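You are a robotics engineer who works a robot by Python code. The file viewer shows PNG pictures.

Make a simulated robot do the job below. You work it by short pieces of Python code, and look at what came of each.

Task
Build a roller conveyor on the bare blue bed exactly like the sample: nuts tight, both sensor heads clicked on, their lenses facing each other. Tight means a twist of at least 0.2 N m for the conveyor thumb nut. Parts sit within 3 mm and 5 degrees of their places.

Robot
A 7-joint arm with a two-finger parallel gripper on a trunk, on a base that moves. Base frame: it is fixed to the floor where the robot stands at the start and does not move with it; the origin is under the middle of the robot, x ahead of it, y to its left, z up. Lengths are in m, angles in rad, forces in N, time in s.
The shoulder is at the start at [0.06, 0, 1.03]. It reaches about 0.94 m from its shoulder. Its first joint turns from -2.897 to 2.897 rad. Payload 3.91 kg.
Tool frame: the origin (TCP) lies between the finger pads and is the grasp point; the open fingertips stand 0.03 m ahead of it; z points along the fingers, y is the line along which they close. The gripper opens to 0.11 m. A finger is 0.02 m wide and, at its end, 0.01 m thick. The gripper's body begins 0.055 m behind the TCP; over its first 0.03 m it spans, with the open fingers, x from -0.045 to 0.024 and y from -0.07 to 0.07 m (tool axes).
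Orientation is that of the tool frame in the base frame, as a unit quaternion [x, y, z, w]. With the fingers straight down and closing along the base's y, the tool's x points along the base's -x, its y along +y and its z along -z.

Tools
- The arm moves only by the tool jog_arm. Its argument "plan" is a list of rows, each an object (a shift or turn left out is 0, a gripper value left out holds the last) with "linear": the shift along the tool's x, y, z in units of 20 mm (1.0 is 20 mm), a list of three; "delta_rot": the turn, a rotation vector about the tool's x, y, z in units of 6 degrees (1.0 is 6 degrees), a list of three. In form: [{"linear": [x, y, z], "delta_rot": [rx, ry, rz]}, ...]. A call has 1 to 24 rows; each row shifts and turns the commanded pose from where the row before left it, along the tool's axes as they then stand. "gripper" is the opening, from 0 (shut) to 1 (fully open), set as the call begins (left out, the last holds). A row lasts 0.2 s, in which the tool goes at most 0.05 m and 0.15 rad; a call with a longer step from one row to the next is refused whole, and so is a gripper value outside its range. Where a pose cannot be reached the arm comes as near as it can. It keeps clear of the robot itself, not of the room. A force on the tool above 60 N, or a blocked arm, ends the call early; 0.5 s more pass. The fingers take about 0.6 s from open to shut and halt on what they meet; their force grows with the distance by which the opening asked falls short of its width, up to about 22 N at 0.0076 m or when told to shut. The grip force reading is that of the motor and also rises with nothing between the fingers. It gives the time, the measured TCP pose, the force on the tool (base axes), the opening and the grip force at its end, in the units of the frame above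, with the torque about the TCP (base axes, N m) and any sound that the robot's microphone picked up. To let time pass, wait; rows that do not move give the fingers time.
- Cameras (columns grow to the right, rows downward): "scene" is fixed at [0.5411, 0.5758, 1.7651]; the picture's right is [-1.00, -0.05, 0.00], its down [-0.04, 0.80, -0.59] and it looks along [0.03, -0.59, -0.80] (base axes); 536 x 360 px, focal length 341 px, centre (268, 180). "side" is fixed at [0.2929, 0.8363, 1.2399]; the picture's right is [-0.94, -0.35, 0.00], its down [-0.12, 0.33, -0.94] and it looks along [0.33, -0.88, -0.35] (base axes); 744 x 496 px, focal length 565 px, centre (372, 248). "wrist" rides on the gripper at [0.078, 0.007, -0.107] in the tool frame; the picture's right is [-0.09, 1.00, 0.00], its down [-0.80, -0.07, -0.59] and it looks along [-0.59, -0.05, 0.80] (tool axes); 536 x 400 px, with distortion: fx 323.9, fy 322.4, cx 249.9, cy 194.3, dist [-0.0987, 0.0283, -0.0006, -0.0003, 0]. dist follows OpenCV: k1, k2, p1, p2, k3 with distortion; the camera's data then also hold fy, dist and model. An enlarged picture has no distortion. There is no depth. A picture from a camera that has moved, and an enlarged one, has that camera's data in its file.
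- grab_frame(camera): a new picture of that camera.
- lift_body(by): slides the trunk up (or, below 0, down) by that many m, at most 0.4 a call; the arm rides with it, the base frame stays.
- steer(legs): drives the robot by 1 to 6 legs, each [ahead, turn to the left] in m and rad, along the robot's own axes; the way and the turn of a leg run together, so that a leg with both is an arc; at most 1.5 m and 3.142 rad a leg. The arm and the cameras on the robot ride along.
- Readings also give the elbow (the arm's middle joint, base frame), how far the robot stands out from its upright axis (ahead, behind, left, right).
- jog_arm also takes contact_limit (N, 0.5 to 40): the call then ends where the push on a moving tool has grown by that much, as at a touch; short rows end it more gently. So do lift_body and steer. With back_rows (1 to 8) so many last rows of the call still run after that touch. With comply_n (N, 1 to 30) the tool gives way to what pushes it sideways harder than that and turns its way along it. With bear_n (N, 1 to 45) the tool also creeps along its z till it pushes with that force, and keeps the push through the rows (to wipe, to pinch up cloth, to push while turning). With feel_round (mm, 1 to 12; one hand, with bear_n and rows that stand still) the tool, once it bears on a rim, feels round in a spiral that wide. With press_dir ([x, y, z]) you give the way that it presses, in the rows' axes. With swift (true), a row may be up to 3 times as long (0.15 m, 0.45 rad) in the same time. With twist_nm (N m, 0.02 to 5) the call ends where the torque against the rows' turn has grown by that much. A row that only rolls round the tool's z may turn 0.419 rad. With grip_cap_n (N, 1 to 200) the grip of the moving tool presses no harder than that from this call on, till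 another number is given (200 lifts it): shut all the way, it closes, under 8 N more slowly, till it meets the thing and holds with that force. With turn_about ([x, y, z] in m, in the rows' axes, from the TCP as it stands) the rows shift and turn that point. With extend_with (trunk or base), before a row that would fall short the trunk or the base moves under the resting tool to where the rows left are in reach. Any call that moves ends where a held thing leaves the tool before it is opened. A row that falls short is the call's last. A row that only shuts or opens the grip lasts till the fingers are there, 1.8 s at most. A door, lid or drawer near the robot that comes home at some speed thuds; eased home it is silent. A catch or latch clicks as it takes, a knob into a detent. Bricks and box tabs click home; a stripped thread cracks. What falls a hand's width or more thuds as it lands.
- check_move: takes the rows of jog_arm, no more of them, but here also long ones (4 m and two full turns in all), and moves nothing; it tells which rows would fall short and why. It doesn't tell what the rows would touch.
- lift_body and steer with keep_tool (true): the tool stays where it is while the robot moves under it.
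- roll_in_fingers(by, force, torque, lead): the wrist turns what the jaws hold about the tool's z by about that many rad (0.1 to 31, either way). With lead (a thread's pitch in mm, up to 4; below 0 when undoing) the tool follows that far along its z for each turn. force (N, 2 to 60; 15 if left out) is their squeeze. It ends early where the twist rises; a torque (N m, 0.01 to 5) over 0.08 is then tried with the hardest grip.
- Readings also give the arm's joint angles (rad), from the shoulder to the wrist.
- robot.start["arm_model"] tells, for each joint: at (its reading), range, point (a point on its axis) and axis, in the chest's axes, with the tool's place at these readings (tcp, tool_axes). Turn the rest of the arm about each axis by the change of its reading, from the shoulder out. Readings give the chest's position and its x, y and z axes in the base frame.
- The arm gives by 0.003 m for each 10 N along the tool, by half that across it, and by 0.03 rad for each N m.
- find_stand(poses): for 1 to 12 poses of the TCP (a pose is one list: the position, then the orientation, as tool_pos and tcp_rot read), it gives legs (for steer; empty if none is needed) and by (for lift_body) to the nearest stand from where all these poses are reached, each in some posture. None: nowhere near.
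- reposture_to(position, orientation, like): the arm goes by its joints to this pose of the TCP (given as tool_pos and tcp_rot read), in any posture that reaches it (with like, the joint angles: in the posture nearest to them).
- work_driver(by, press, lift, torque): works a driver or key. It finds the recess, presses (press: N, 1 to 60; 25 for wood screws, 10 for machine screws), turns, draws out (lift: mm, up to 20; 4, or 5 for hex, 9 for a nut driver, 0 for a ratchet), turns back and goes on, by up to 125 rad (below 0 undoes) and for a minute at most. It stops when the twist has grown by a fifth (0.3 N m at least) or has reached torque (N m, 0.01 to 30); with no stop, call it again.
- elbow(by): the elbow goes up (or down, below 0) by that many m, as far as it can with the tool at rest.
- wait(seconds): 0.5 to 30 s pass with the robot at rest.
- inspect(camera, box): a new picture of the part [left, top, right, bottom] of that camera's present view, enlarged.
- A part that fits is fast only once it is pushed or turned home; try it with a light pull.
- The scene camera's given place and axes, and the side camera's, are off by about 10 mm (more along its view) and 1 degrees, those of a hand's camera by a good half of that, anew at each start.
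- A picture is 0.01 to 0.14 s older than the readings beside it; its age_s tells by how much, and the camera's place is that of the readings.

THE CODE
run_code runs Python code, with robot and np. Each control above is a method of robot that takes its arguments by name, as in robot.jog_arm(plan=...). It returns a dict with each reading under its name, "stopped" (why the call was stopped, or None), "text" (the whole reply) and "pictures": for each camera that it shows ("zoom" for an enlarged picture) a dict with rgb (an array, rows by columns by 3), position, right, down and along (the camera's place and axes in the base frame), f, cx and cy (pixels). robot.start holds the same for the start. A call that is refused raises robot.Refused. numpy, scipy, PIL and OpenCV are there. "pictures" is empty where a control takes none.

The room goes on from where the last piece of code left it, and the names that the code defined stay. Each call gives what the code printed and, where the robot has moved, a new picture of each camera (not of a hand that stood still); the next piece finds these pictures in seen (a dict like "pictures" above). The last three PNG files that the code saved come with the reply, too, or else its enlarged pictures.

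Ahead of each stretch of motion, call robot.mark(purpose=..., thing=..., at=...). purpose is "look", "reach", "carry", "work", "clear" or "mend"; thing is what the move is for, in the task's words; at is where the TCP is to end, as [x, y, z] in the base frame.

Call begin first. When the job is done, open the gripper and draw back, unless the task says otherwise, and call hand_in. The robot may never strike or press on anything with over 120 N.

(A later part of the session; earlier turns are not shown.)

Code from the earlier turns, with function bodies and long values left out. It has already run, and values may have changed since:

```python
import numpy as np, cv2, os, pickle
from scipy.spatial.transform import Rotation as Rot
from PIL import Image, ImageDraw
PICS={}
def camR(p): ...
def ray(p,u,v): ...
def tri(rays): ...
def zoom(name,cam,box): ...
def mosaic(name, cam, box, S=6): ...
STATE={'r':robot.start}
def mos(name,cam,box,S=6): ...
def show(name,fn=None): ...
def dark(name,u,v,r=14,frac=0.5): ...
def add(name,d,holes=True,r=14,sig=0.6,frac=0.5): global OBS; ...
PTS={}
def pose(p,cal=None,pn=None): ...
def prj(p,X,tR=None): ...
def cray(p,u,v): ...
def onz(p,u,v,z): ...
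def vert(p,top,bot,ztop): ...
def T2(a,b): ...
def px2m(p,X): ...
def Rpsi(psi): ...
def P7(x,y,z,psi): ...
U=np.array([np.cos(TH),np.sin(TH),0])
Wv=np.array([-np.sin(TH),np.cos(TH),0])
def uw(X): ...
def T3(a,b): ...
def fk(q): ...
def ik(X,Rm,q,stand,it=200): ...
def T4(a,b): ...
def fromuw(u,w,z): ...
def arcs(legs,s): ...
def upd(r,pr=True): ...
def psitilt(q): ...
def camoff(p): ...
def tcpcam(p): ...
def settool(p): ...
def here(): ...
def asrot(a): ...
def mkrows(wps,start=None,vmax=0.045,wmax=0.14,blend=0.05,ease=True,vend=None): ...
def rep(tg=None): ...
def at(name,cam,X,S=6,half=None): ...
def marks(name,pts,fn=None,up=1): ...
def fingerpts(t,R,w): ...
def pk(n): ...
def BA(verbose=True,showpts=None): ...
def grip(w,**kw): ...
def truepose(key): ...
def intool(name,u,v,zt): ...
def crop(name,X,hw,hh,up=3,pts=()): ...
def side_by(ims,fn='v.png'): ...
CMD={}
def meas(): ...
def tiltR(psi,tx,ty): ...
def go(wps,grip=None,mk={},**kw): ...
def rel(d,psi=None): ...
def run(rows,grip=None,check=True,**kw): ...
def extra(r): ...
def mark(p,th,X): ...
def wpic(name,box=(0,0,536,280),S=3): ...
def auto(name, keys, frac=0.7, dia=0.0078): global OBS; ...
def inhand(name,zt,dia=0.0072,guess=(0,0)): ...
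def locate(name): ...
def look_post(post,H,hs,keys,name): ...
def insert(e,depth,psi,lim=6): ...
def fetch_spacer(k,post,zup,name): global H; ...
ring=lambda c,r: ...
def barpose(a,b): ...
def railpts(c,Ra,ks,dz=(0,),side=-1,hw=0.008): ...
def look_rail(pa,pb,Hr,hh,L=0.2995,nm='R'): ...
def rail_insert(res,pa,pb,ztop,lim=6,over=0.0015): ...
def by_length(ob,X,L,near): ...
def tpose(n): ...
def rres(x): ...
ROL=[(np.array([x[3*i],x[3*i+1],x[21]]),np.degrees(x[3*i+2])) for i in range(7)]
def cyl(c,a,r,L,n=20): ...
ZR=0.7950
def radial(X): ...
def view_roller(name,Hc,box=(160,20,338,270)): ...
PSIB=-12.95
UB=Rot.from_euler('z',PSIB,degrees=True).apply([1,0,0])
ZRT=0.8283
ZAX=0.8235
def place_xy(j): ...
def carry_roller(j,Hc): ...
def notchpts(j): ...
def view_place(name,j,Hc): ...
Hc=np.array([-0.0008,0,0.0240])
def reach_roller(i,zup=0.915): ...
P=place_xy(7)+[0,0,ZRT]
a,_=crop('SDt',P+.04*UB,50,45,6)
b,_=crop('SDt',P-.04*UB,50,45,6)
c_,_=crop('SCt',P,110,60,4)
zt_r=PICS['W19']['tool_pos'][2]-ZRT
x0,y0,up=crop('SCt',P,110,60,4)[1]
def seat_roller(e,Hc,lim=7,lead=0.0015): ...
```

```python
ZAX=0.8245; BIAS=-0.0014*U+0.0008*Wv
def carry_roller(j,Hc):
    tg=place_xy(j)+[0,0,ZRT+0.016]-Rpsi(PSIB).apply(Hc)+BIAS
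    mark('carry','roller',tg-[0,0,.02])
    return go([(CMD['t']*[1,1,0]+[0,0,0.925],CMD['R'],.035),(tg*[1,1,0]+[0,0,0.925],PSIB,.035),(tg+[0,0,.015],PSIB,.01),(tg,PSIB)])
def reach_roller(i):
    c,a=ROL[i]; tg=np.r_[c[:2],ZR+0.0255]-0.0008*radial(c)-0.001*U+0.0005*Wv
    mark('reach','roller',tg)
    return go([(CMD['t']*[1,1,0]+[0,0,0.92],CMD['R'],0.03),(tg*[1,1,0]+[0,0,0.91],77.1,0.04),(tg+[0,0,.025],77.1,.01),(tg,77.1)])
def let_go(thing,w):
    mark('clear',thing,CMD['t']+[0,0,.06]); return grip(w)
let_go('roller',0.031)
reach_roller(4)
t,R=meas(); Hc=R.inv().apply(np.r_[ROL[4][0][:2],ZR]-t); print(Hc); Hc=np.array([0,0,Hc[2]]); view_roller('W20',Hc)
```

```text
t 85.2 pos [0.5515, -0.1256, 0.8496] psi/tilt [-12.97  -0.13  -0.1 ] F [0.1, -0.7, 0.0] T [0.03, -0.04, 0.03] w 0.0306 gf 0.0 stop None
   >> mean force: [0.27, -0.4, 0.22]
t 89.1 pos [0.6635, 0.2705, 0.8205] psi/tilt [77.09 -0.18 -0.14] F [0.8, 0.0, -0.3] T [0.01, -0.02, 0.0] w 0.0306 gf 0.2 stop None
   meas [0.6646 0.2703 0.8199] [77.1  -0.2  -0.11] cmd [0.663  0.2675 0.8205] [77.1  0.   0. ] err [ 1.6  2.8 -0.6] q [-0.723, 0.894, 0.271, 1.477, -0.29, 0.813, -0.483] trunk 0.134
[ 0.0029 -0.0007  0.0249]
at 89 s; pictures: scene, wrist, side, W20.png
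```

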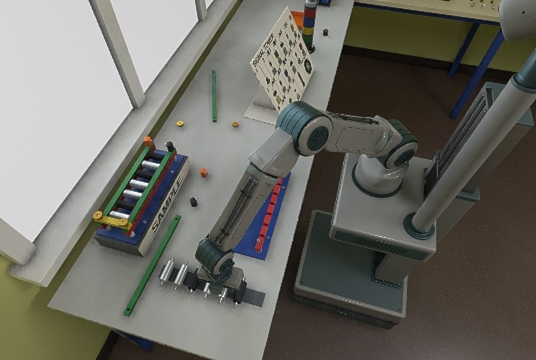

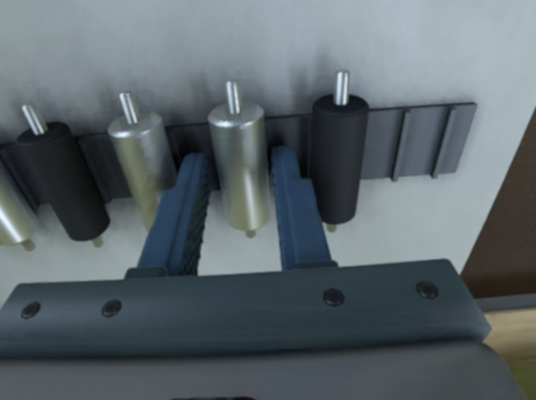

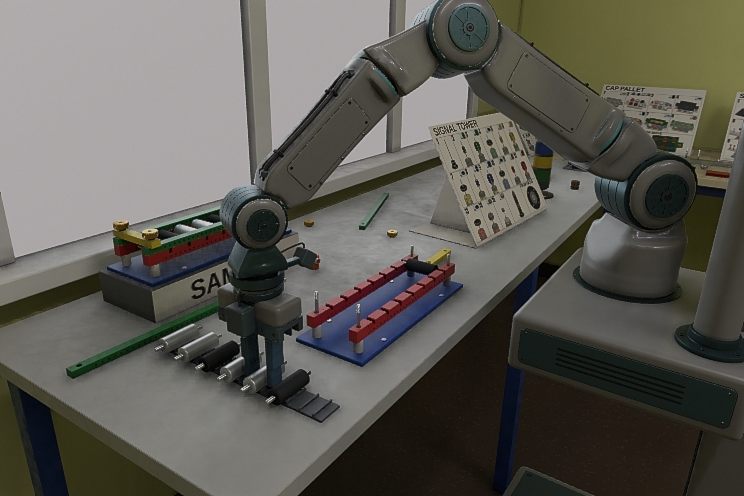

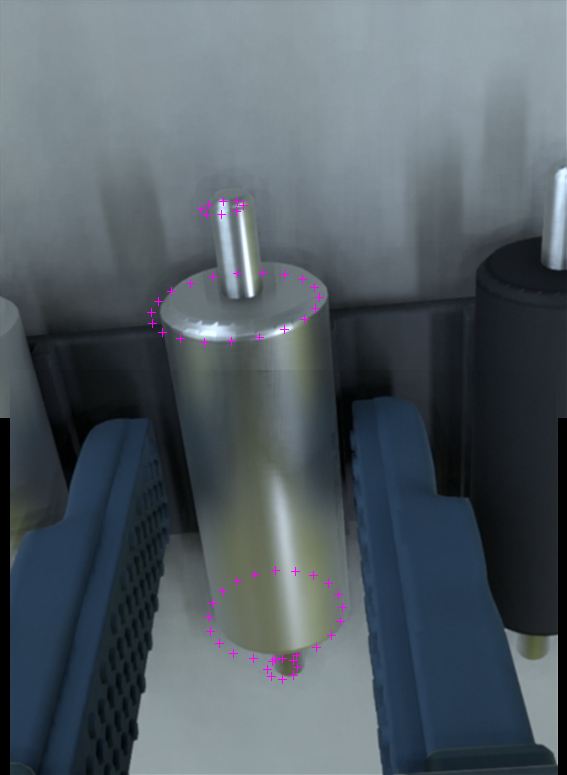

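```python
def rect(name,zt,xr,yr,res=0.1):
    p=PICS[name]; R=Rot.from_quat(p['tcp_rot'])
    xs=np.arange(xr[0],xr[1],-res if xr[1]<xr[0] else res); ys=np.arange(yr[0],yr[1],res)
    X,Y=np.meshgrid(xs,ys,indexing='ij'); P=np.stack([X/1000,Y/1000,np.full_like(X,zt)],-1).reshape(-1,3)
    uv=prj(p,R.apply(P)+p['tool_pos']).reshape(len(xs),len(ys),2).astype(np.float32)-0.5
    return cv2.remap(p['rgb'],uv[...,0],uv[...,1],cv2.INTER_LINEAR),xs,ys
def gridim(im,xs,ys,step=5):
    im=Image.fromarray(im); d=ImageDraw.Draw(im)
    for i,x in enumerate(xs):
        if abs(x/step-round(x/step))<1e-3: d.line([0,i,8,i],fill=(255,255,0)); d.text((10,i-5),'%d'%round(x),fill=(255,255,0))
    for i,y in enumerate(ys):
        if abs(y/step-round(y/step))<1e-3: d.line([i,0,i,8],fill=(255,255,0)); d.text((i-4,10),'%d'%round(y),fill=(255,255,0))
    return im
def view_place(name,j,Hc):
    q=wpic(name,box=(160,20,338,270)); zt=0.5*(meas()[0][2]+CMD['t'][2])-ZRT
    A,xs,ys=rect(name,zt,(56,20),(-22,22)); f=A.astype(float); red=(f[...,0]-np.maximum(f[...,1],f[...,2]))>25
    ix=lambda x:int(np.argmin(abs(xs-x))); iy=lambda y:int(np.argmin(abs(ys-y)))
    inner=[xs[np.where(red[:,iy(y)])[0].max()] for y in(-17,-15,15,17)]
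    xin=float(np.median(inner)); row=f[ix(xin+14):ix(xin+12),:,0].mean(0); g=np.gradient(cv2.GaussianBlur(row[None],(0,0),1.5)[0])
    top=np.median(np.r_[row[iy(-15):iy(-9)],row[iy(9):iy(15)]]); dk=np.where(row[iy(-9):iy(9)]<0.72*top)[0]+iy(-9)
    yn=(ys[dk.min()]+ys[dk.max()])/2; print('near rail inner x',inner,'notch y',round(yn,2),'width',round(ys[dk.max()]-ys[dk.min()],1))
    B,xb,yb=rect(name,Hc[2],(56,20),(-22,22))
    Cc,xc,yc=rect(name,zt,(-28,-64),(-22,22))
    side_by([gridim(A,xs,ys),gridim(B,xb,yb),gridim(Cc,xc,yc)])
    return xin,yn
r=grip(0); assert 0.021<r['gripper_width']<0.026
Hc=np.array([0.0011,0,0.025])
carry_roller(6,Hc); view_place('W21',6,Hc)
B,xb,yb=rect('W19',0.025,(56,20),(-22,22)); gridim(B,xb,yb).save('ref.png')
```

```text
t 89.6 pos [0.6646, 0.2688, 0.8199] psi/tilt [77.09 -0.18 -0.14] F [-1.0, 0.2, 0.6] T [-0.03, -0.03, -0.02] w 0.0229 gf 21.5 stop None
   >> mean force: [-0.19, 0.34, 0.15]
t 93.8 pos [0.5616, -0.0875, 0.8702] psi/tilt [-12.86   0.11  -0.01] F [-0.3, 0.7, 0.5] T [-0.01, 0.0, 0.02] w 0.0229 gf 22.3 stop None
   meas [ 0.5615 -0.0871  0.8701] [-12.95  -0.02  -0.1 ] cmd [ 0.5621 -0.0876  0.8693] [-12.95   0.     0.  ] err [-0.6  0.6  0.8] q [-0.349, 0.37, -0.103, 2.311, 0.079, 0.464, 0.173] trunk 0.134
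near rail inner x [np.float64(31.699999999999655), np.float64(31.699999999999655), np.float64(31.599999999999653), np.float64(31.699999999999655)] notch y 0.1 width 8.0
at 94 s; pictures: scene, wrist, side, v.png, ref.png
```

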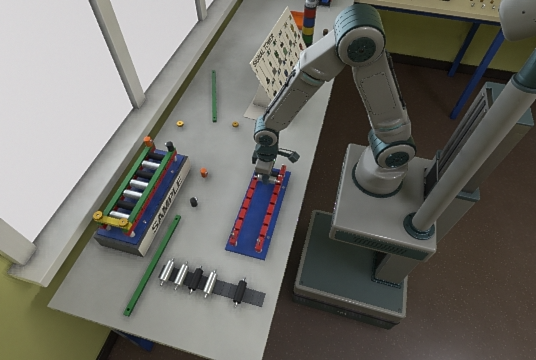

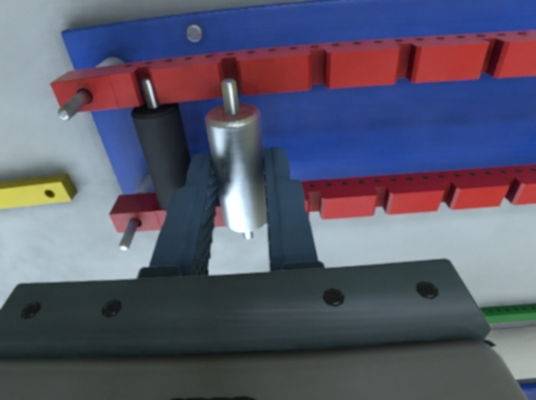

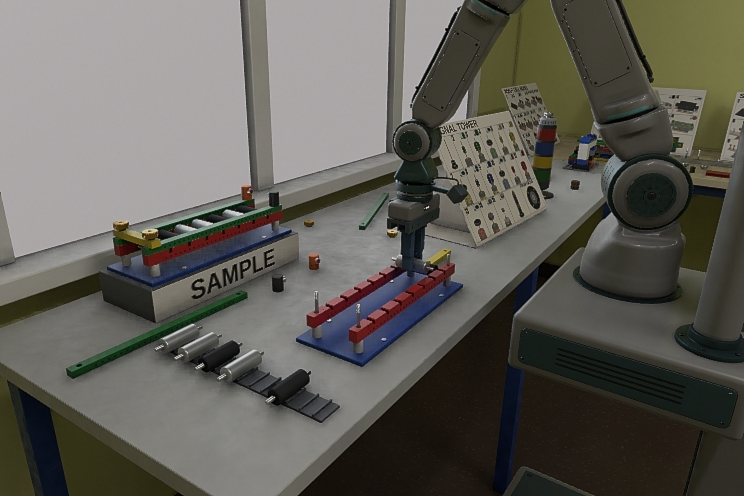

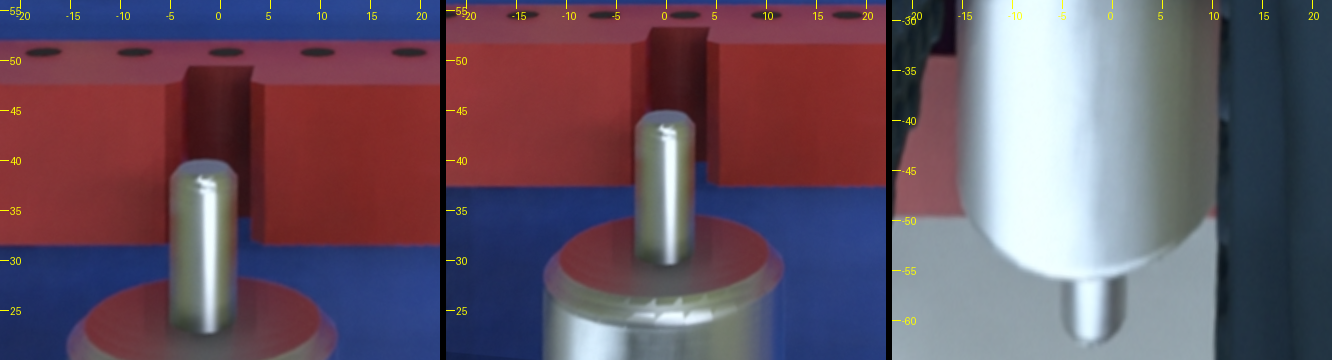

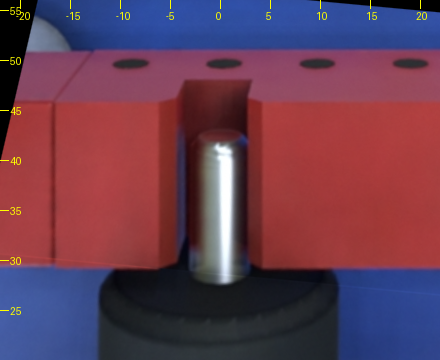

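```python
def reach_roller(i):
    c,a=ROL[i]; tg=np.r_[c[:2],ZR+0.0255]-0.001*radial(c)-0.0018*U+0.0002*Wv
    mark('reach','roller',tg)
    return go([(CMD['t']*[1,1,0]+[0,0,0.92],CMD['R'],0.03),(tg*[1,1,0]+[0,0,0.91],77.1,0.04),(tg+[0,0,.025],77.1,.01),(tg,77.1)])
def axle_y(name,zt):
    # centre and tip of the bright near axle, in the tool frame
    B,xb,yb=rect(name,zt,(52,32),(-9,9)); return B,xb,yb
def roller_cycle(e,i,j,name):
    global Hc
    za=seat_roller(e,Hc)
    if za>0.8265: print('NOT SEATED'); return False
    let_go('roller',0.031)
    reach_roller(i)
    t,R=meas(); est=R.inv().apply(np.r_[ROL[i][0][:2],ZR]-t); print('est',est)
    wpic(name+'g',box=(160,20,338,270)); B,xb,yb=rect(name+'g',est[2],(56,20),(-22,22)); pre=gridim(B,xb,yb)
    r=grip(0); assert 0.021<r['gripper_width']<0.026
    Hc=np.array([0.5*est[0]-0.0005,0,0.025])
    carry_roller(j,Hc); view_place(name,j,Hc); side_by([Image.open('v.png').copy(),pre]); print('Hc',Hc); return True
roller_cycle(0.0008*U-0.0001*Wv,5,5,'W22')
```

```text
t 95.7 pos [0.5626, -0.0879, 0.8497] psi/tilt [-12.86  -0.25  -0.2 ] F [1.0, -1.4, 3.6] T [0.04, 0.15, 0.03] w 0.0229 gf 21.7 stop None
   meas [ 0.5626 -0.088   0.8494] [-12.97  -0.22  -0.17] cmd [ 0.5628 -0.0879  0.8475] [-12.95   0.     0.  ] err [-0.3 -0.1  1.9] q [-0.335, 0.429, -0.093, 2.311, 0.091, 0.408, 0.159] trunk 0.134
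axis z 0.8243910192097512 cmd 0.8225
t 96.3 pos [0.5625, -0.0878, 0.8483] psi/tilt [-12.74  -0.37  -0.19] F [-0.1, 0.7, 0.1] T [-0.01, 0.0, -0.04] w 0.0304 gf 0.0 stop None
   >> mean force: [-0.28, -0.08, 1.6]
t 100.3 pos [0.618, 0.2781, 0.8212] psi/tilt [77.09 -0.2  -0.3 ] F [0.1, 0.0, -0.4] T [0.0, 0.01, 0.0] w 0.0304 gf 0.0 stop None
   meas [0.6182 0.2785 0.8204] [76.98 -0.14 -0.32] cmd [0.6183 0.2774 0.8205] [77.1  0.   0. ] err [-0.1  1.2 -0.1] q [-0.77, 0.834, 0.281, 1.607, -0.309, 0.749, -0.387] trunk 0.134
est [ 0.0003 -0.0027  0.0254]
t 100.9 pos [0.6184, 0.2779, 0.8212] psi/tilt [77.09 -0.09 -0.07] F [-0.5, 0.5, -0.2] T [-0.04, 0.0, 0.01] w 0.0228 gf 21.8 stop None
   >> mean force: [0.4, 0.18, 0.06]
t 104.8 pos [0.5696, -0.0498, 0.8695] psi/tilt [-12.86  -0.23   0.03] F [0.2, -0.3, 0.4] T [0.01, 0.0, -0.02] w 0.0228 gf 21.8 stop None
   meas [ 0.5705 -0.0498  0.869 ] [-13.    -0.21   0.05] cmd [ 0.5696 -0.0484  0.8693] [-12.95   0.     0.  ] err [ 0.9 -1.4 -0.3] q [-0.426, 0.389, -0.08, 2.274, 0.066, 0.482, 0.286] trunk 0.134
near rail inner x [np.float64(31.29999999999965), np.float64(31.29999999999965), np.float64(31.39999999999965), np.float64(31.39999999999965)] notch y 0.8 width 7.6
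Hc [-0.0003  0.      0.025 ]
at 105 s; pictures: scene, wrist, side, v.png
```

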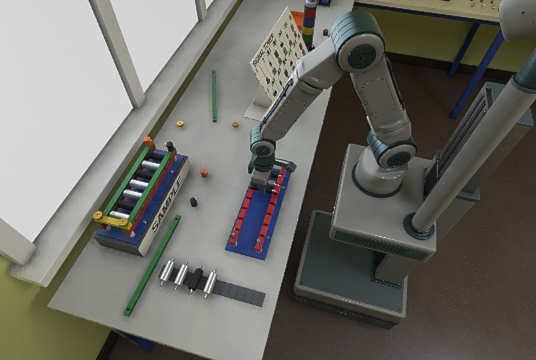

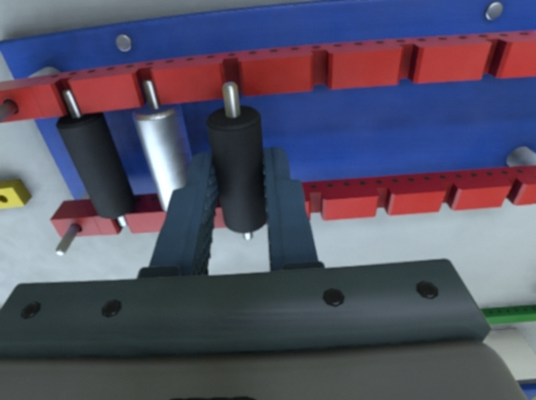

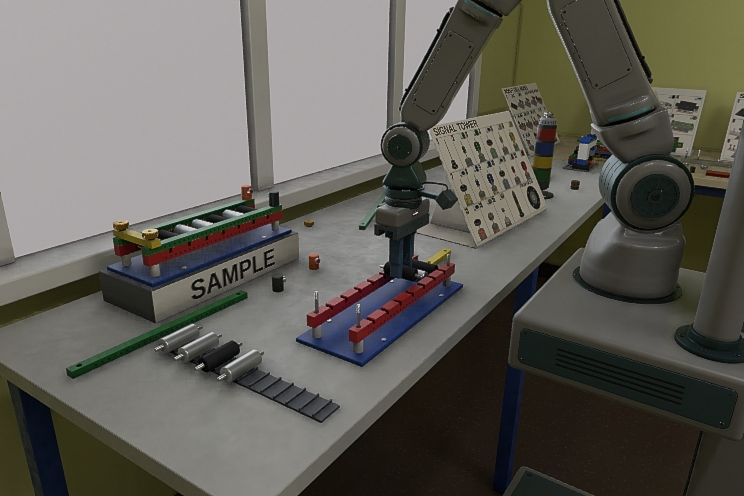

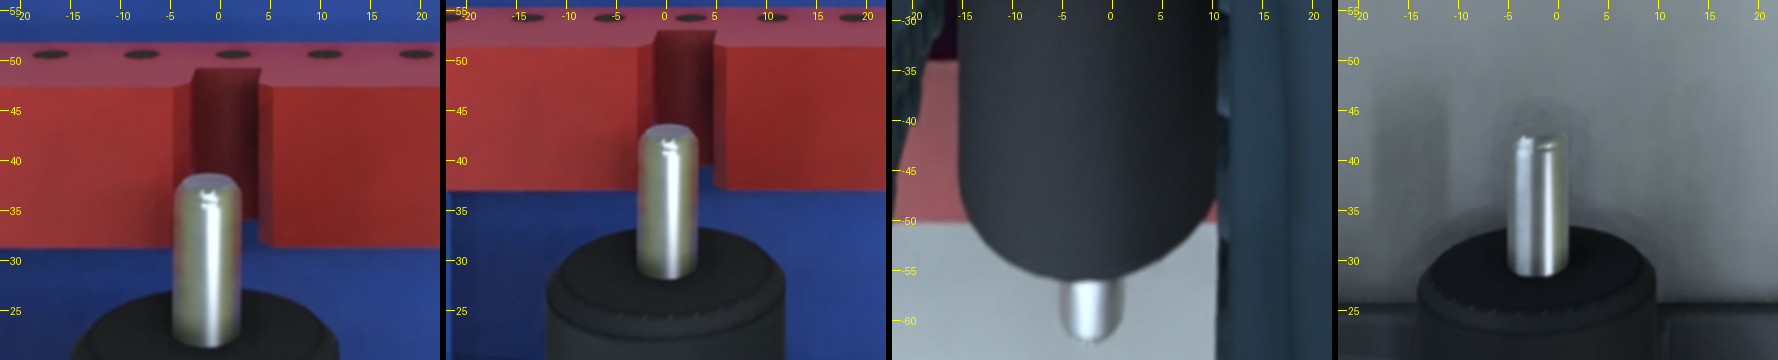

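```python
def reach_roller(i):
    c,a=ROL[i]; tg=np.r_[c[:2],ZR+0.0255]-0.001*radial(c)-0.0012*U+0.0002*Wv
    mark('reach','roller',tg)
    go([(CMD['t']*[1,1,0]+[0,0,0.92],CMD['R'],0.03),(tg*[1,1,0]+[0,0,0.91],77.1,0.04),(tg+[0,0,.024],77.1)])
    t,R=meas(); d=(c-t)*[1,1,0]-0.0014*U+0.001*Wv-0.0005*radial(c); print('corr',uw(d)[:2]*1000)
    t1=np.r_[(CMD['t']+d)[:2],tg[2]]
    return go([(t1+[0,0,.018],77.1,.004),(t1,77.1)],mk=dict(vmax=.015))
roller_cycle(0.0003*U+0.0004*Wv,3,4,'W23')
```

```text
t 106.6 pos [0.5699, -0.0476, 0.8497] psi/tilt [-12.86   0.     0.  ] F [-0.3, -1.2, 3.1] T [-0.04, -0.09, 0.03] w 0.0228 gf 22.3 stop None
   meas [ 0.5701 -0.0484  0.8493] [-12.91   0.02  -0.02] cmd [ 0.57   -0.0481  0.8475] [-12.95   0.     0.  ] err [ 0.1 -0.3  1.8] q [-0.422, 0.438, -0.072, 2.279, 0.072, 0.424, 0.281] trunk 0.134
axis z 0.8242823144847583 cmd 0.8225
t 107.2 pos [0.5703, -0.0474, 0.8494] psi/tilt [-12.74  -0.01  -0.11] F [0.2, 0.2, 0.0] T [0.02, -0.01, 0.0] w 0.0308 gf 0.0 stop None
   >> mean force: [0.11, -0.22, 1.03]
t 111.0 pos [0.7073, 0.2567, 0.8454] psi/tilt [77.18 -0.25 -0.05] F [0.4, -0.7, -0.9] T [-0.01, 0.02, 0.01] w 0.0308 gf 0.1 stop None
   meas [0.7071 0.2574 0.8444] [77.02 -0.28 -0.14] cmd [0.7063 0.2572 0.8445] [77.1  0.   0. ] err [ 0.8  0.2 -0.1] q [-0.667, 0.918, 0.293, 1.342, -0.291, 0.929, -0.552] trunk 0.134
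corr [-0.5951  0.79  ]
t 112.1 pos [0.7069, 0.2581, 0.8215] psi/tilt [77.18 -0.25 -0.05] F [-0.4, 0.4, 0.6] T [0.0, -0.01, 0.0] w 0.0308 gf 0.0 stop None
   meas [0.7068 0.2592 0.821 ] [76.97 -0.27 -0.16] cmd [0.7059 0.2581 0.8205] [77.1  0.   0. ] err [1.  1.2 0.5] q [-0.674, 0.955, 0.284, 1.344, -0.3, 0.89, -0.545] trunk 0.134
est [ 0.0015 -0.0019  0.026 ]
t 112.7 pos [0.707, 0.2582, 0.8215] psi/tilt [77.18 -0.27 -0.21] F [0.3, -0.8, 0.3] T [-0.01, 0.0, 0.03] w 0.0229 gf 22.5 stop None
   >> mean force: [0.04, -0.09, 0.11]
t 116.5 pos [0.5788, -0.0097, 0.8707] psi/tilt [-12.97  -0.01  -0.11] F [0.4, 0.2, -0.1] T [0.0, -0.01, 0.03] w 0.0229 gf 22.7 stop None
   meas [ 0.5797 -0.0108  0.87  ] [-12.96  -0.05  -0.09] cmd [ 0.5791 -0.0096  0.8693] [-12.95   0.     0.  ] err [ 0.5 -1.2  0.7] q [-0.511, 0.415, -0.068, 2.225, 0.052, 0.504, 0.394] trunk 0.134
near rail inner x [np.float64(32.29999999999966), np.float64(32.29999999999966), np.float64(32.399999999999665), np.float64(32.399999999999665)] notch y 1.35 width 7.3
Hc [0.0002 0.     0.025 ]
at 117 s; pictures: scene, wrist, side, v.png
```

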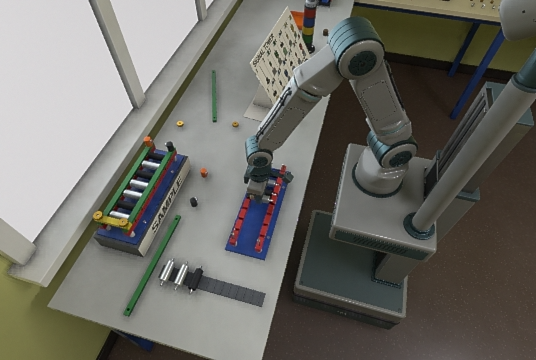

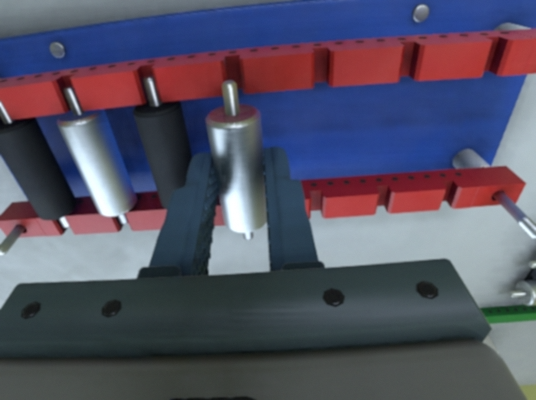

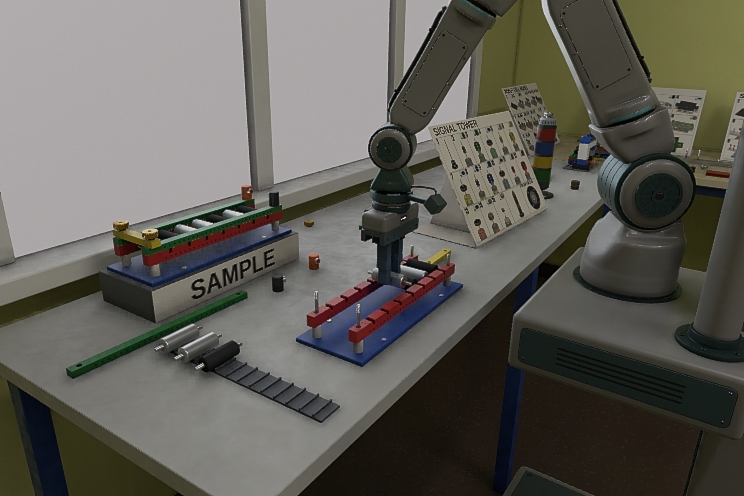

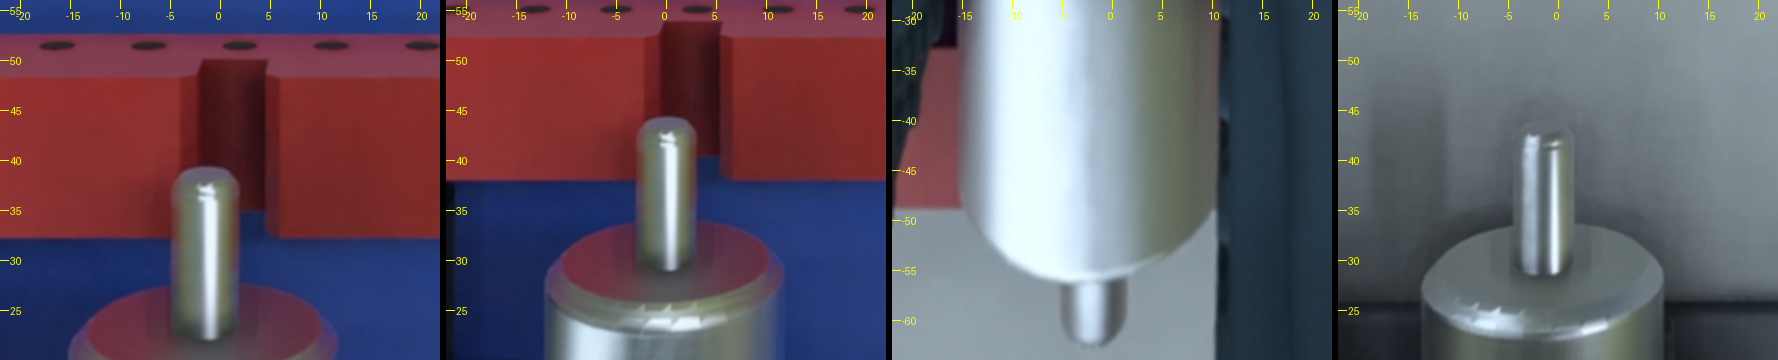

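```python
def reach_roller(i,zh=0.91):
    c,a=ROL[i]; tg=np.r_[c[:2],ZR+0.0255]-0.001*radial(c)-0.0005*U+0.0002*Wv
    mark('reach','roller',tg)
    go([(CMD['t']*[1,1,0]+[0,0,0.92],CMD['R'],0.03),(tg*[1,1,0]+[0,0,zh],77.1,0.04),(tg+[0,0,.024],77.1)])
    t,R=meas(); d=(c-t)*[1,1,0]-0.0005*U+0.0005*Wv-0.0005*radial(c); print('corr',uw(d)[:2]*1000)
    t1=np.r_[(CMD['t']+d)[:2],tg[2]]
    return go([(t1+[0,0,.018],77.1,.004),(t1,77.1)],mk=dict(vmax=.015))
roller_cycle(0.0001*U+0.0010*Wv,1,3,'W24')
```

```text
t 118.9 pos [0.5799, -0.0081, 0.8501] psi/tilt [-12.97  -0.14  -0.21] F [0.6, -1.0, 0.7] T [0.0, 0.06, -0.02] w 0.0229 gf 22.0 stop stopped in row 8: the force on the tool changed by as much as was asked; the commanded pose now lies on the row's line, as far along as the tool got
   meas [ 0.5807 -0.009   0.85  ] [-12.95  -0.09  -0.15] cmd [ 0.5795 -0.0086  0.85  ] [-12.95   0.     0.  ] err [ 1.3 -0.4  0. ] q [-0.508, 0.468, -0.061, 2.225, 0.058, 0.454, 0.393] trunk 0.133
axis z 0.8249547425078589 cmd 0.8249547425078589
t 119.5 pos [0.5799, -0.0079, 0.85] psi/tilt [-12.97  -0.14  -0.21] F [0.2, 0.2, -0.8] T [-0.03, -0.02, 0.04] w 0.0309 gf 0.0 stop None
   >> mean force: [0.07, -0.17, 0.58]
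t 123.4 pos [0.7946, 0.2376, 0.8432] psi/tilt [77.34 -0.16  0.02] F [-0.4, -0.1, -0.9] T [-0.02, 0.01, 0.0] w 0.0309 gf 0.1 stop None
   meas [0.7953 0.2385 0.8424] [77.27 -0.13 -0.04] cmd [0.7948 0.2367 0.8445] [77.1  0.   0. ] err [ 0.5  1.8 -2.1] q [-0.614, 1.101, 0.29, 0.965, -0.288, 1.112, -0.705] trunk 0.133
corr [ 0.3115 -1.2689]
t 124.6 pos [0.7943, 0.2337, 0.8196] psi/tilt [77.34  0.    0.  ] F [-0.5, 0.5, -0.4] T [0.01, 0.0, 0.02] w 0.0309 gf 0.1 stop None
   meas [0.7947 0.2352 0.819 ] [77.23 -0.06 -0.03] cmd [0.7948 0.2354 0.8205] [77.1  0.   0. ] err [-0.1 -0.1 -1.5] q [-0.613, 1.129, 0.284, 0.976, -0.293, 1.072, -0.703] trunk 0.133
est [-0.0019 -0.0011  0.024 ]
t 125.2 pos [0.7942, 0.2338, 0.8195] psi/tilt [77.34 -0.16  0.02] F [0.4, -0.4, -0.3] T [-0.01, 0.04, -0.03] w 0.0227 gf 22.4 stop None
   >> mean force: [-0.22, 0.18, -0.18]
t 129.0 pos [0.5874, 0.0298, 0.8704] psi/tilt [-12.97   0.01   0.11] F [0.0, -0.6, 0.0] T [-0.07, 0.02, -0.04] w 0.0227 gf 22.2 stop None
   meas [0.5871 0.0299 0.87  ] [-13.07   0.     0.12] cmd [0.5864 0.0297 0.8693] [-12.95   0.     0.  ] err [0.7 0.1 0.7] q [-0.574, 0.443, -0.035, 2.169, 0.033, 0.527, 0.508] trunk 0.133
near rail inner x [np.float64(29.99999999999963), np.float64(29.99999999999963), np.float64(30.199999999999633), np.float64(30.199999999999633)] notch y -0.1 width 7.0
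Hc [-0.0015  0.      0.025 ]
at 129 s; pictures: scene, wrist, side, v.png
```

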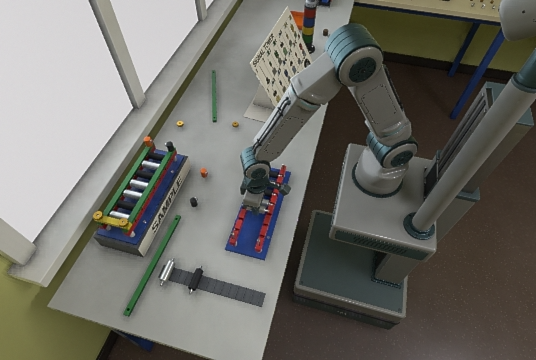

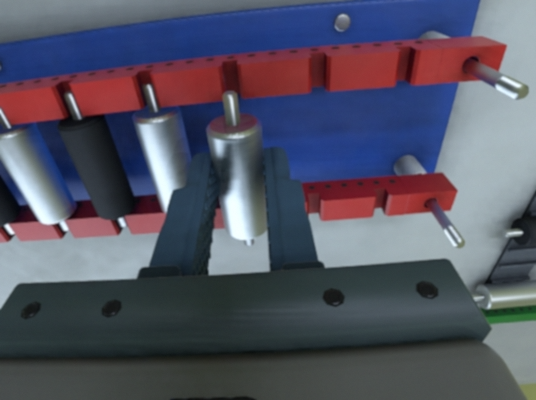

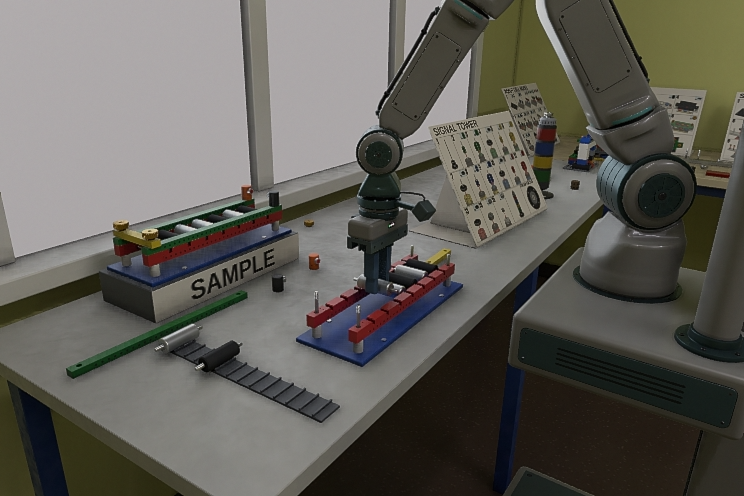

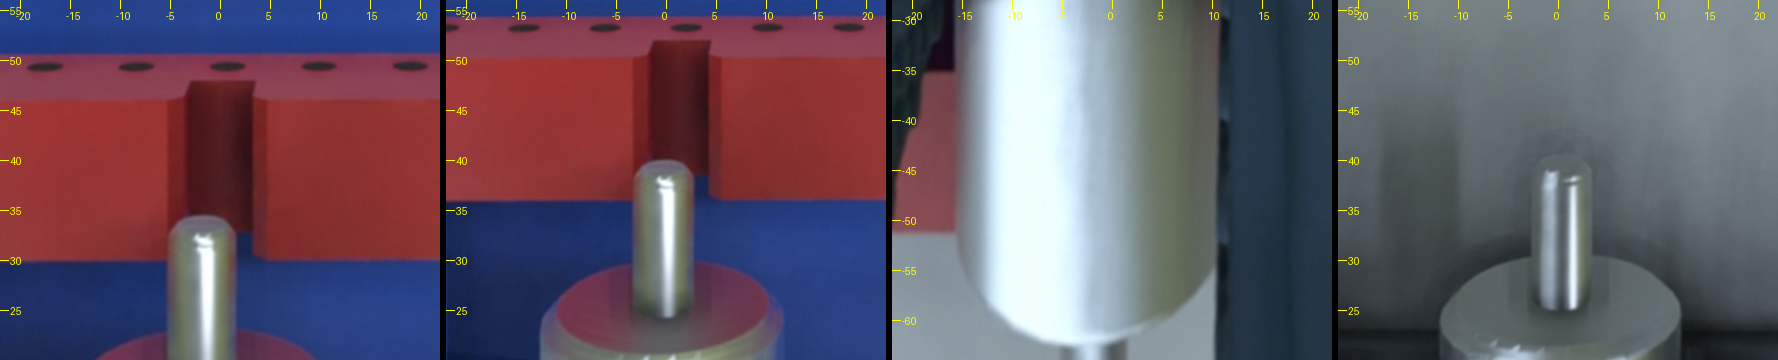

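```python
Hc=np.array([-0.004,0,0.0243])
roller_cycle(-0.0017*U+0.0002*Wv,2,2,'W25')
```

```text
t 130.9 pos [0.5854, 0.0311, 0.8484] psi/tilt [-12.86   0.14   0.21] F [1.0, -0.9, 2.7] T [0.03, -0.01, 0.0] w 0.0227 gf 22.1 stop None
   meas [0.5865 0.0304 0.8478] [-13.01   0.08   0.2 ] cmd [0.5848 0.0303 0.8468] [-12.95   0.     0.  ] err [1.7 0.1 1. ] q [-0.572, 0.494, -0.031, 2.178, 0.037, 0.468, 0.504] trunk 0.133
axis z 0.8234994468509451 cmd 0.8225
t 131.5 pos [0.5856, 0.0301, 0.8482] psi/tilt [-12.86   0.14   0.21] F [-0.4, -0.1, 0.0] T [0.01, -0.01, 0.03] w 0.0308 gf 0.0 stop None
   >> mean force: [0.47, -0.04, 1.64]
t 135.4 pos [0.7508, 0.2471, 0.8414] psi/tilt [77.09 -0.09 -0.07] F [-0.3, -1.0, 1.0] T [-0.01, -0.01, -0.01] w 0.0308 gf 0.1 stop None
   meas [0.7513 0.2481 0.8413] [76.99 -0.08 -0.06] cmd [0.7509 0.2471 0.8445] [77.1  0.   0. ] err [ 0.4  1.1 -3.2] q [-0.623, 1.005, 0.312, 1.178, -0.312, 1.005, -0.611] trunk 0.133
corr [ 0.1905 -0.476 ]
t 136.5 pos [0.7498, 0.2459, 0.8187] psi/tilt [76.93 -0.09 -0.07] F [0.2, -0.3, 1.0] T [0.01, 0.0, -0.02] w 0.0308 gf 0.0 stop None
   meas [0.7514 0.2466 0.8184] [76.86 -0.12 -0.05] cmd [0.751  0.2466 0.8205] [77.1  0.   0. ] err [ 0.4 -0.  -2.1] q [-0.625, 1.037, 0.305, 1.183, -0.319, 0.969, -0.607] trunk 0.133
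est [-0.0009 -0.0007  0.0234]
t 137.1 pos [0.751, 0.2467, 0.8204] psi/tilt [76.93 -0.09 -0.07] F [-1.1, -0.1, 0.4] T [0.02, -0.02, -0.01] w 0.0228 gf 22.4 stop None
   >> mean force: [-0.06, 0.46, 0.0]
t 140.9 pos [0.5973, 0.0674, 0.8673] psi/tilt [-12.86  -0.21   0.14] F [-0.8, -0.1, -0.3] T [0.0, 0.03, 0.03] w 0.0228 gf 22.1 stop None
   meas [0.5973 0.0678 0.8664] [-12.87  -0.18   0.11] cmd [0.5959 0.0686 0.8693] [-12.95   0.     0.  ] err [ 1.4 -0.8 -2.9] q [-0.632, 0.489, -0.012, 2.094, 0.016, 0.559, 0.599] trunk 0.133
near rail inner x [np.float64(31.39999999999965), np.float64(31.39999999999965), np.float64(31.39999999999965), np.float64(31.39999999999965)] notch y 0.6 width 7.2
Hc [-0.001  0.     0.025]
at 141 s; pictures: scene, wrist, side, v.png
```

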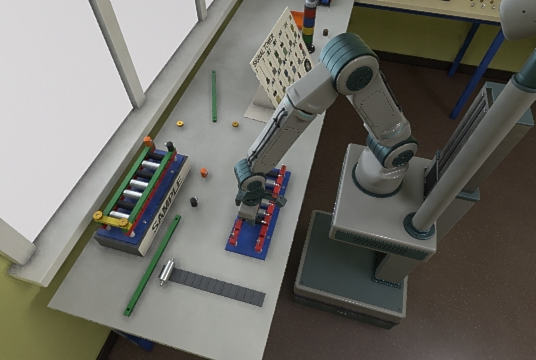

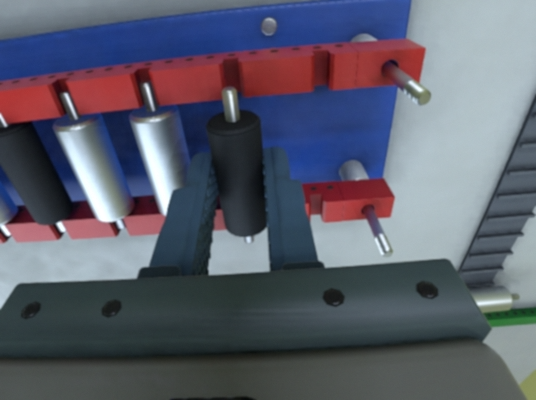

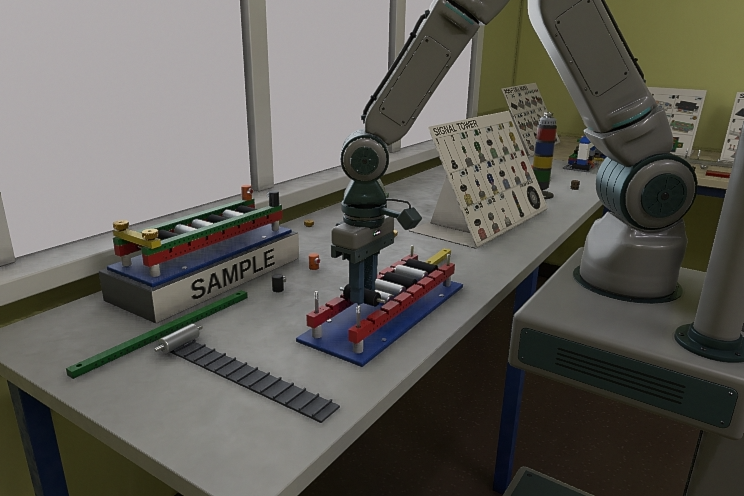

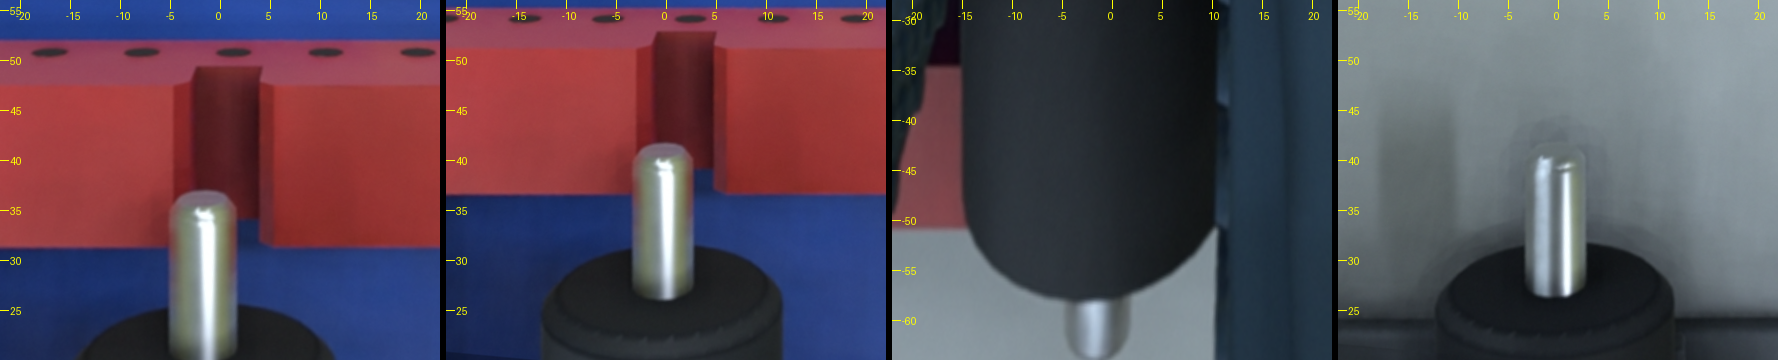

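```python
CMD['t']=CMD['t']+[0,0,-0.0027]; Hc=np.array([-0.0023,0,0.0237])
c,a=ROL[0]
rows,_=mkrows([(CMD['t']*[1,1,0]+[0,0,0.92],CMD['R'],0.03),(c*[1,1,0]+[0,0,0.9],77.1,0.04),(c*[1,1,0]+[0,0,0.82],77.1)],start=(CMD['t'],CMD['R'])); print(robot.check_move(plan=rows)['text'])
rows,_=mkrows([(CMD['t']*[1,1,0]+[0,0,0.92],CMD['R'],0.03),(c*[1,1,0]+[0,0,0.925],77.1,0.0)],start=(CMD['t'],CMD['R'])); tx=robot.check_move(plan=rows)['text']; print(tx)
if 'every row' in tx: roller_cycle(-0.0016*U+0.0007*Wv,0,1,'W26')
```

```text
every row is in reach
every row is in reach
t 142.7 pos [0.5954, 0.0688, 0.8486] psi/tilt [-12.86  -0.1    0.13] F [-0.2, -0.1, 0.0] T [0.03, 0.0, 0.02] w 0.0228 gf 22.4 stop None
   meas [0.5948 0.0687 0.8475] [-12.89  -0.09   0.1 ] cmd [0.5945 0.0696 0.8462] [-12.95   0.     0.  ] err [ 0.3 -0.9  1.3] q [-0.635, 0.527, -0.012, 2.103, 0.016, 0.51, 0.602] trunk 0.133
axis z 0.8238389630935796 cmd 0.8225
t 143.2 pos [0.5954, 0.0685, 0.8484] psi/tilt [-12.86  -0.1    0.13] F [0.5, -0.8, 0.9] T [0.01, -0.01, 0.03] w 0.0308 gf 0.1 stop None
   >> mean force: [-0.06, 0.1, 0.23]
t 147.1 pos [0.8394, 0.2259, 0.8456] psi/tilt [77.18  0.07 -0.09] F [0.2, -0.1, -0.5] T [-0.01, -0.01, 0.03] w 0.0308 gf 0.0 stop None
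   meas [0.839  0.2275 0.8446] [77.15  0.04 -0.05] cmd [0.8385 0.2268 0.8445] [77.1  0.   0. ] err [0.5 0.7 0.1] q [-0.604, 1.243, 0.311, 0.66, -0.309, 1.265, -0.778] trunk 0.133
corr [ 0.0487 -0.2061]
t 148.1 pos [0.8377, 0.2262, 0.8218] psi/tilt [77.09  0.16 -0.02] F [0.2, 0.4, 0.2] T [-0.01, 0.02, -0.01] w 0.0308 gf 0.0 stop None
   meas [0.8377 0.2262 0.821 ] [77.05  0.08  0.02] cmd [0.8385 0.2266 0.8205] [77.1  0.   0. ] err [-0.8 -0.3  0.5] q [-0.604, 1.269, 0.307, 0.672, -0.312, 1.227, -0.775] trunk 0.133
est [-0.0011 -0.0019  0.026 ]
t 148.7 pos [0.8378, 0.2264, 0.8219] psi/tilt [77.09  0.07 -0.09] F [0.0, -0.4, 0.4] T [-0.02, 0.0, -0.02] w 0.0227 gf 21.8 stop None
   >> mean force: [0.27, -0.1, 0.09]
t 152.6 pos [0.6033, 0.107, 0.8731] psi/tilt [-13.09   0.     0.  ] F [-0.6, 0.8, 0.0] T [-0.04, 0.01, -0.01] w 0.0227 gf 22.1 stop None
   meas [0.6045 0.1073 0.8719] [-13.11   0.03  -0.03] cmd [0.6047 0.1075 0.8693] [-12.95   0.     0.  ] err [-0.2 -0.3  2.6] q [-0.698, 0.518, -0.002, 2.012, 0.0, 0.611, 0.691] trunk 0.133
near rail inner x [np.float64(30.899999999999643), np.float64(30.899999999999643), np.float64(31.199999999999648), np.float64(31.29999999999965)] notch y 0.35 width 6.9
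Hc [-0.0011  0.      0.025 ]
at 153 s; pictures: scene, wrist, side, v.png
```

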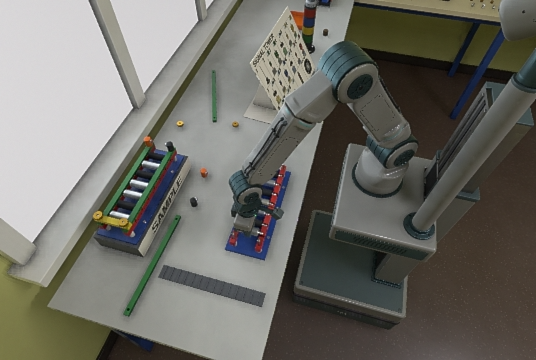

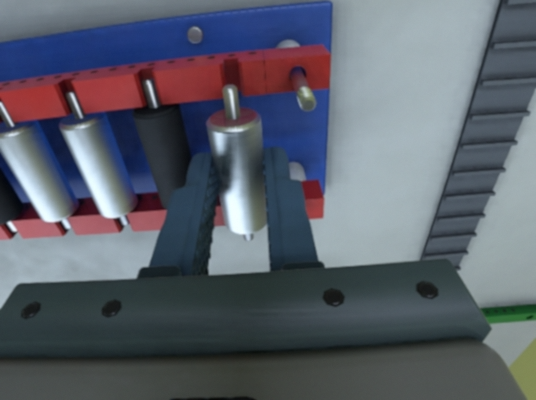

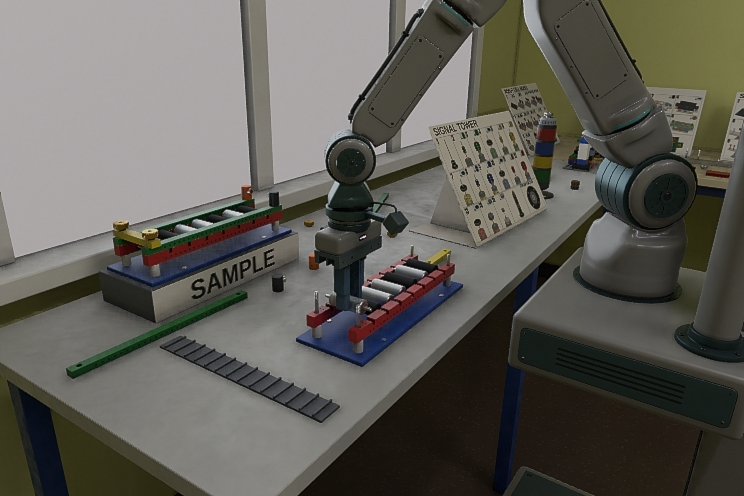

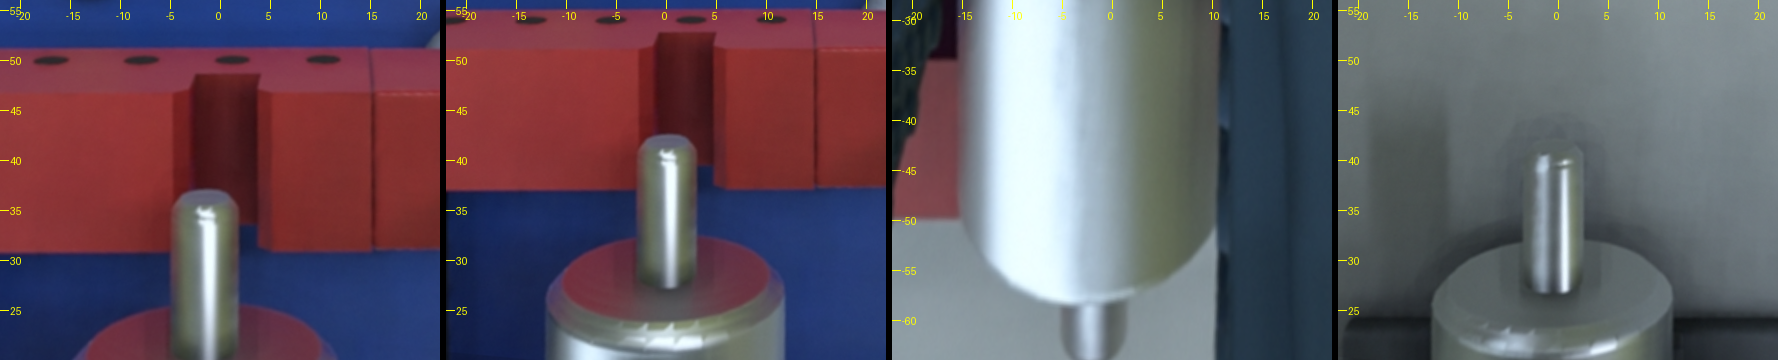

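```python
CMD['t']=CMD['t']+[0,0,0.0012]; Hc=np.array([-0.002,0,0.0257])
za=seat_roller(0.0003*Wv,Hc)
def T2(a,b): 
    X,e=tri([cray('SC0',*a),cray('SD0',*b)]); return X
print('sample nutA',uw(PTS['SnA']),'yellow corner',uw(T2((263,1003),(551,437))),'box',uw(T2((319,1136),(551,733))),uw(T2((619,578),(1430,378))),'green corner',uw(T2((248,1033),(522,481))))
S1=T4((79,255),(72,507))[0]; S2=T4((231,25),(396,444))[0]; S3=T4((229,511),(270,988))[0]; print('sign',uw(S1),uw(S2),uw(S3))
SIGN=np.vstack([np.linspace(S1,S2,40),np.linspace(S1,S3,30)])
def clear(p,X):
    ch=[p[1],p[2],p[3],p[4],p[5],p[6],np.array(X)+[0,0,.06]]; best=[]
    for a,b in zip(ch[:-1],ch[1:]):
        L=np.linspace(a,b,15); best.append(np.linalg.norm(L[:,None]-SIGN[None],axis=2).min())
    return np.round(best,3)
st=np.array(STATE['r']['robot x, y, heading']); print(st,STATE['r']['chest position'])
b2=st[:2]+0.08*np.array([np.cos(st[2]),np.sin(st[2])])
c,al=barpose('g2a','g2b'); G2=c+Rot.from_euler('z',al,degrees=True).apply([0,.02,0]); G2[2]=0.812
for nm,X,psi in (('g2',G2,al-90),('n2',np.r_[PTS['n2'][:2],.812],-13),('n1',np.r_[PTS['n1'][:2],.812],-13)):
  for cz in (1.03,1.13):
    for j3 in (-.4,0,.4):
        az=np.arctan2(*((uw(np.array(X))[:2]-[.297,-.048])[::-1]))
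        q,e,p=ik(X,Rpsi(psi).as_matrix(),[-az+.3*j3,1,j3,1.1,-j3,1.1,np.radians(-psi-13)+az],(b2[0],b2[1],st[2],cz)); print(nm,cz,q.round(2),round(e,4),clear(p,X)[1:])
```

```text
t 154.3 pos [0.6044, 0.1076, 0.8515] psi/tilt [-12.97  -0.1    0.13] F [-0.6, -0.5, 5.7] T [-0.01, 0.09, 0.02] w 0.0227 gf 22.1 stop None
   meas [0.6059 0.1069 0.8508] [-13.09  -0.08   0.06] cmd [0.6048 0.1078 0.8482] [-12.95   0.     0.  ] err [ 1.1 -0.9  2.6] q [-0.696, 0.565, 0.0, 2.016, 0.002, 0.562, 0.689] trunk 0.133
axis z 0.8250971813805512 cmd 0.8225
sample nutA [0.8974 0.3486 0.9274] yellow corner [0.8841 0.3545 0.9114] box [0.8634 0.3823 0.8374] [0.8637 0.0143 0.8374] green corner [0.8883 0.3647 0.9003]
sign [ 0.7194 -0.283   1.0433] [ 0.684  -0.7035  1.0425] [ 0.5681 -0.2698  0.7843]
[ 0.1425 -0.0826 -0.233 ] [0.1412, -0.0814, 1.0313]
g2 1.03 [ 0.32  1.18 -0.34  0.91  0.35  1.1   0.58] 0.0 [0.165 0.096 0.085 0.202 0.222]
g2 1.03 [ 0.46  1.16  0.    0.91 -0.    1.08  0.73] 0.0 [0.16  0.088 0.078 0.202 0.222]
g2 1.03 [ 0.6   1.18  0.34  0.91 -0.35  1.1   0.89] 0.0 [0.156 0.081 0.069 0.202 0.222]
g2 1.13 [ 0.33  1.36 -0.32  0.83  0.37  1.    0.58] 0.0 [0.178 0.114 0.101 0.202 0.222]
g2 1.13 [ 0.46  1.34  0.    0.83 -0.    0.98  0.73] 0.0 [0.174 0.109 0.096 0.202 0.222]
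g2 1.13 [ 0.58  1.36  0.32  0.83 -0.37  1.    0.89] 0.0 [0.17  0.102 0.088 0.202 0.222]
n2 1.03 [ 0.11  0.76 -0.31  1.82  0.37  0.62 -0.66] 0.0 [0.332 0.225 0.078 0.082 0.109]
n2 1.03 [ 0.35  0.73  0.    1.82 -0.    0.59 -0.35] 0.0 [0.32  0.212 0.072 0.082 0.109]
n2 1.03 [ 0.59  0.76  0.31  1.82 -0.37  0.62 -0.05] 0.0 [0.308 0.198 0.064 0.082 0.109]
n2 1.13 [ 0.18  0.96 -0.23  1.77  0.43  0.45 -0.71] 0.0 [0.333 0.226 0.078 0.082 0.109]
n2 1.13 [ 0.35  0.95  0.    1.77 -0.    0.42 -0.35] 0.0 [0.322 0.214 0.073 0.082 0.109]
n2 1.13 [ 0.52  0.96  0.23  1.77 -0.44  0.45 -0.  ] 0.0 [0.311 0.202 0.067 0.082 0.109]
n1 1.03 [ 0.04  1.22 -0.34  0.81  0.35  1.15 -0.31] 0.0 [0.227 0.202 0.201 0.292 0.306]
n1 1.03 [ 0.16  1.2   0.    0.81 -0.    1.13 -0.17] 0.0 [0.201 0.176 0.177 0.292 0.306]
n1 1.03 [ 0.29  1.22  0.34  0.82 -0.35  1.15 -0.03] 0.0 [0.173 0.146 0.148 0.292 0.306]
n1 1.13 [ 0.05  1.4  -0.32  0.73  0.37  1.05 -0.3 ] 0.0 [0.233 0.21  0.208 0.292 0.306]
n1 1.13 [ 0.16  1.38  0.    0.73 -0.    1.03 -0.17] 0.0 [0.212 0.188 0.188 0.292 0.306]
n1 1.13 [ 0.27  1.4   0.32  0.73 -0.37  1.05 -0.04] 0.0 [0.189 0.162 0.163 0.292 0.306]
at 154 s; pictures: scene, wrist, side
```

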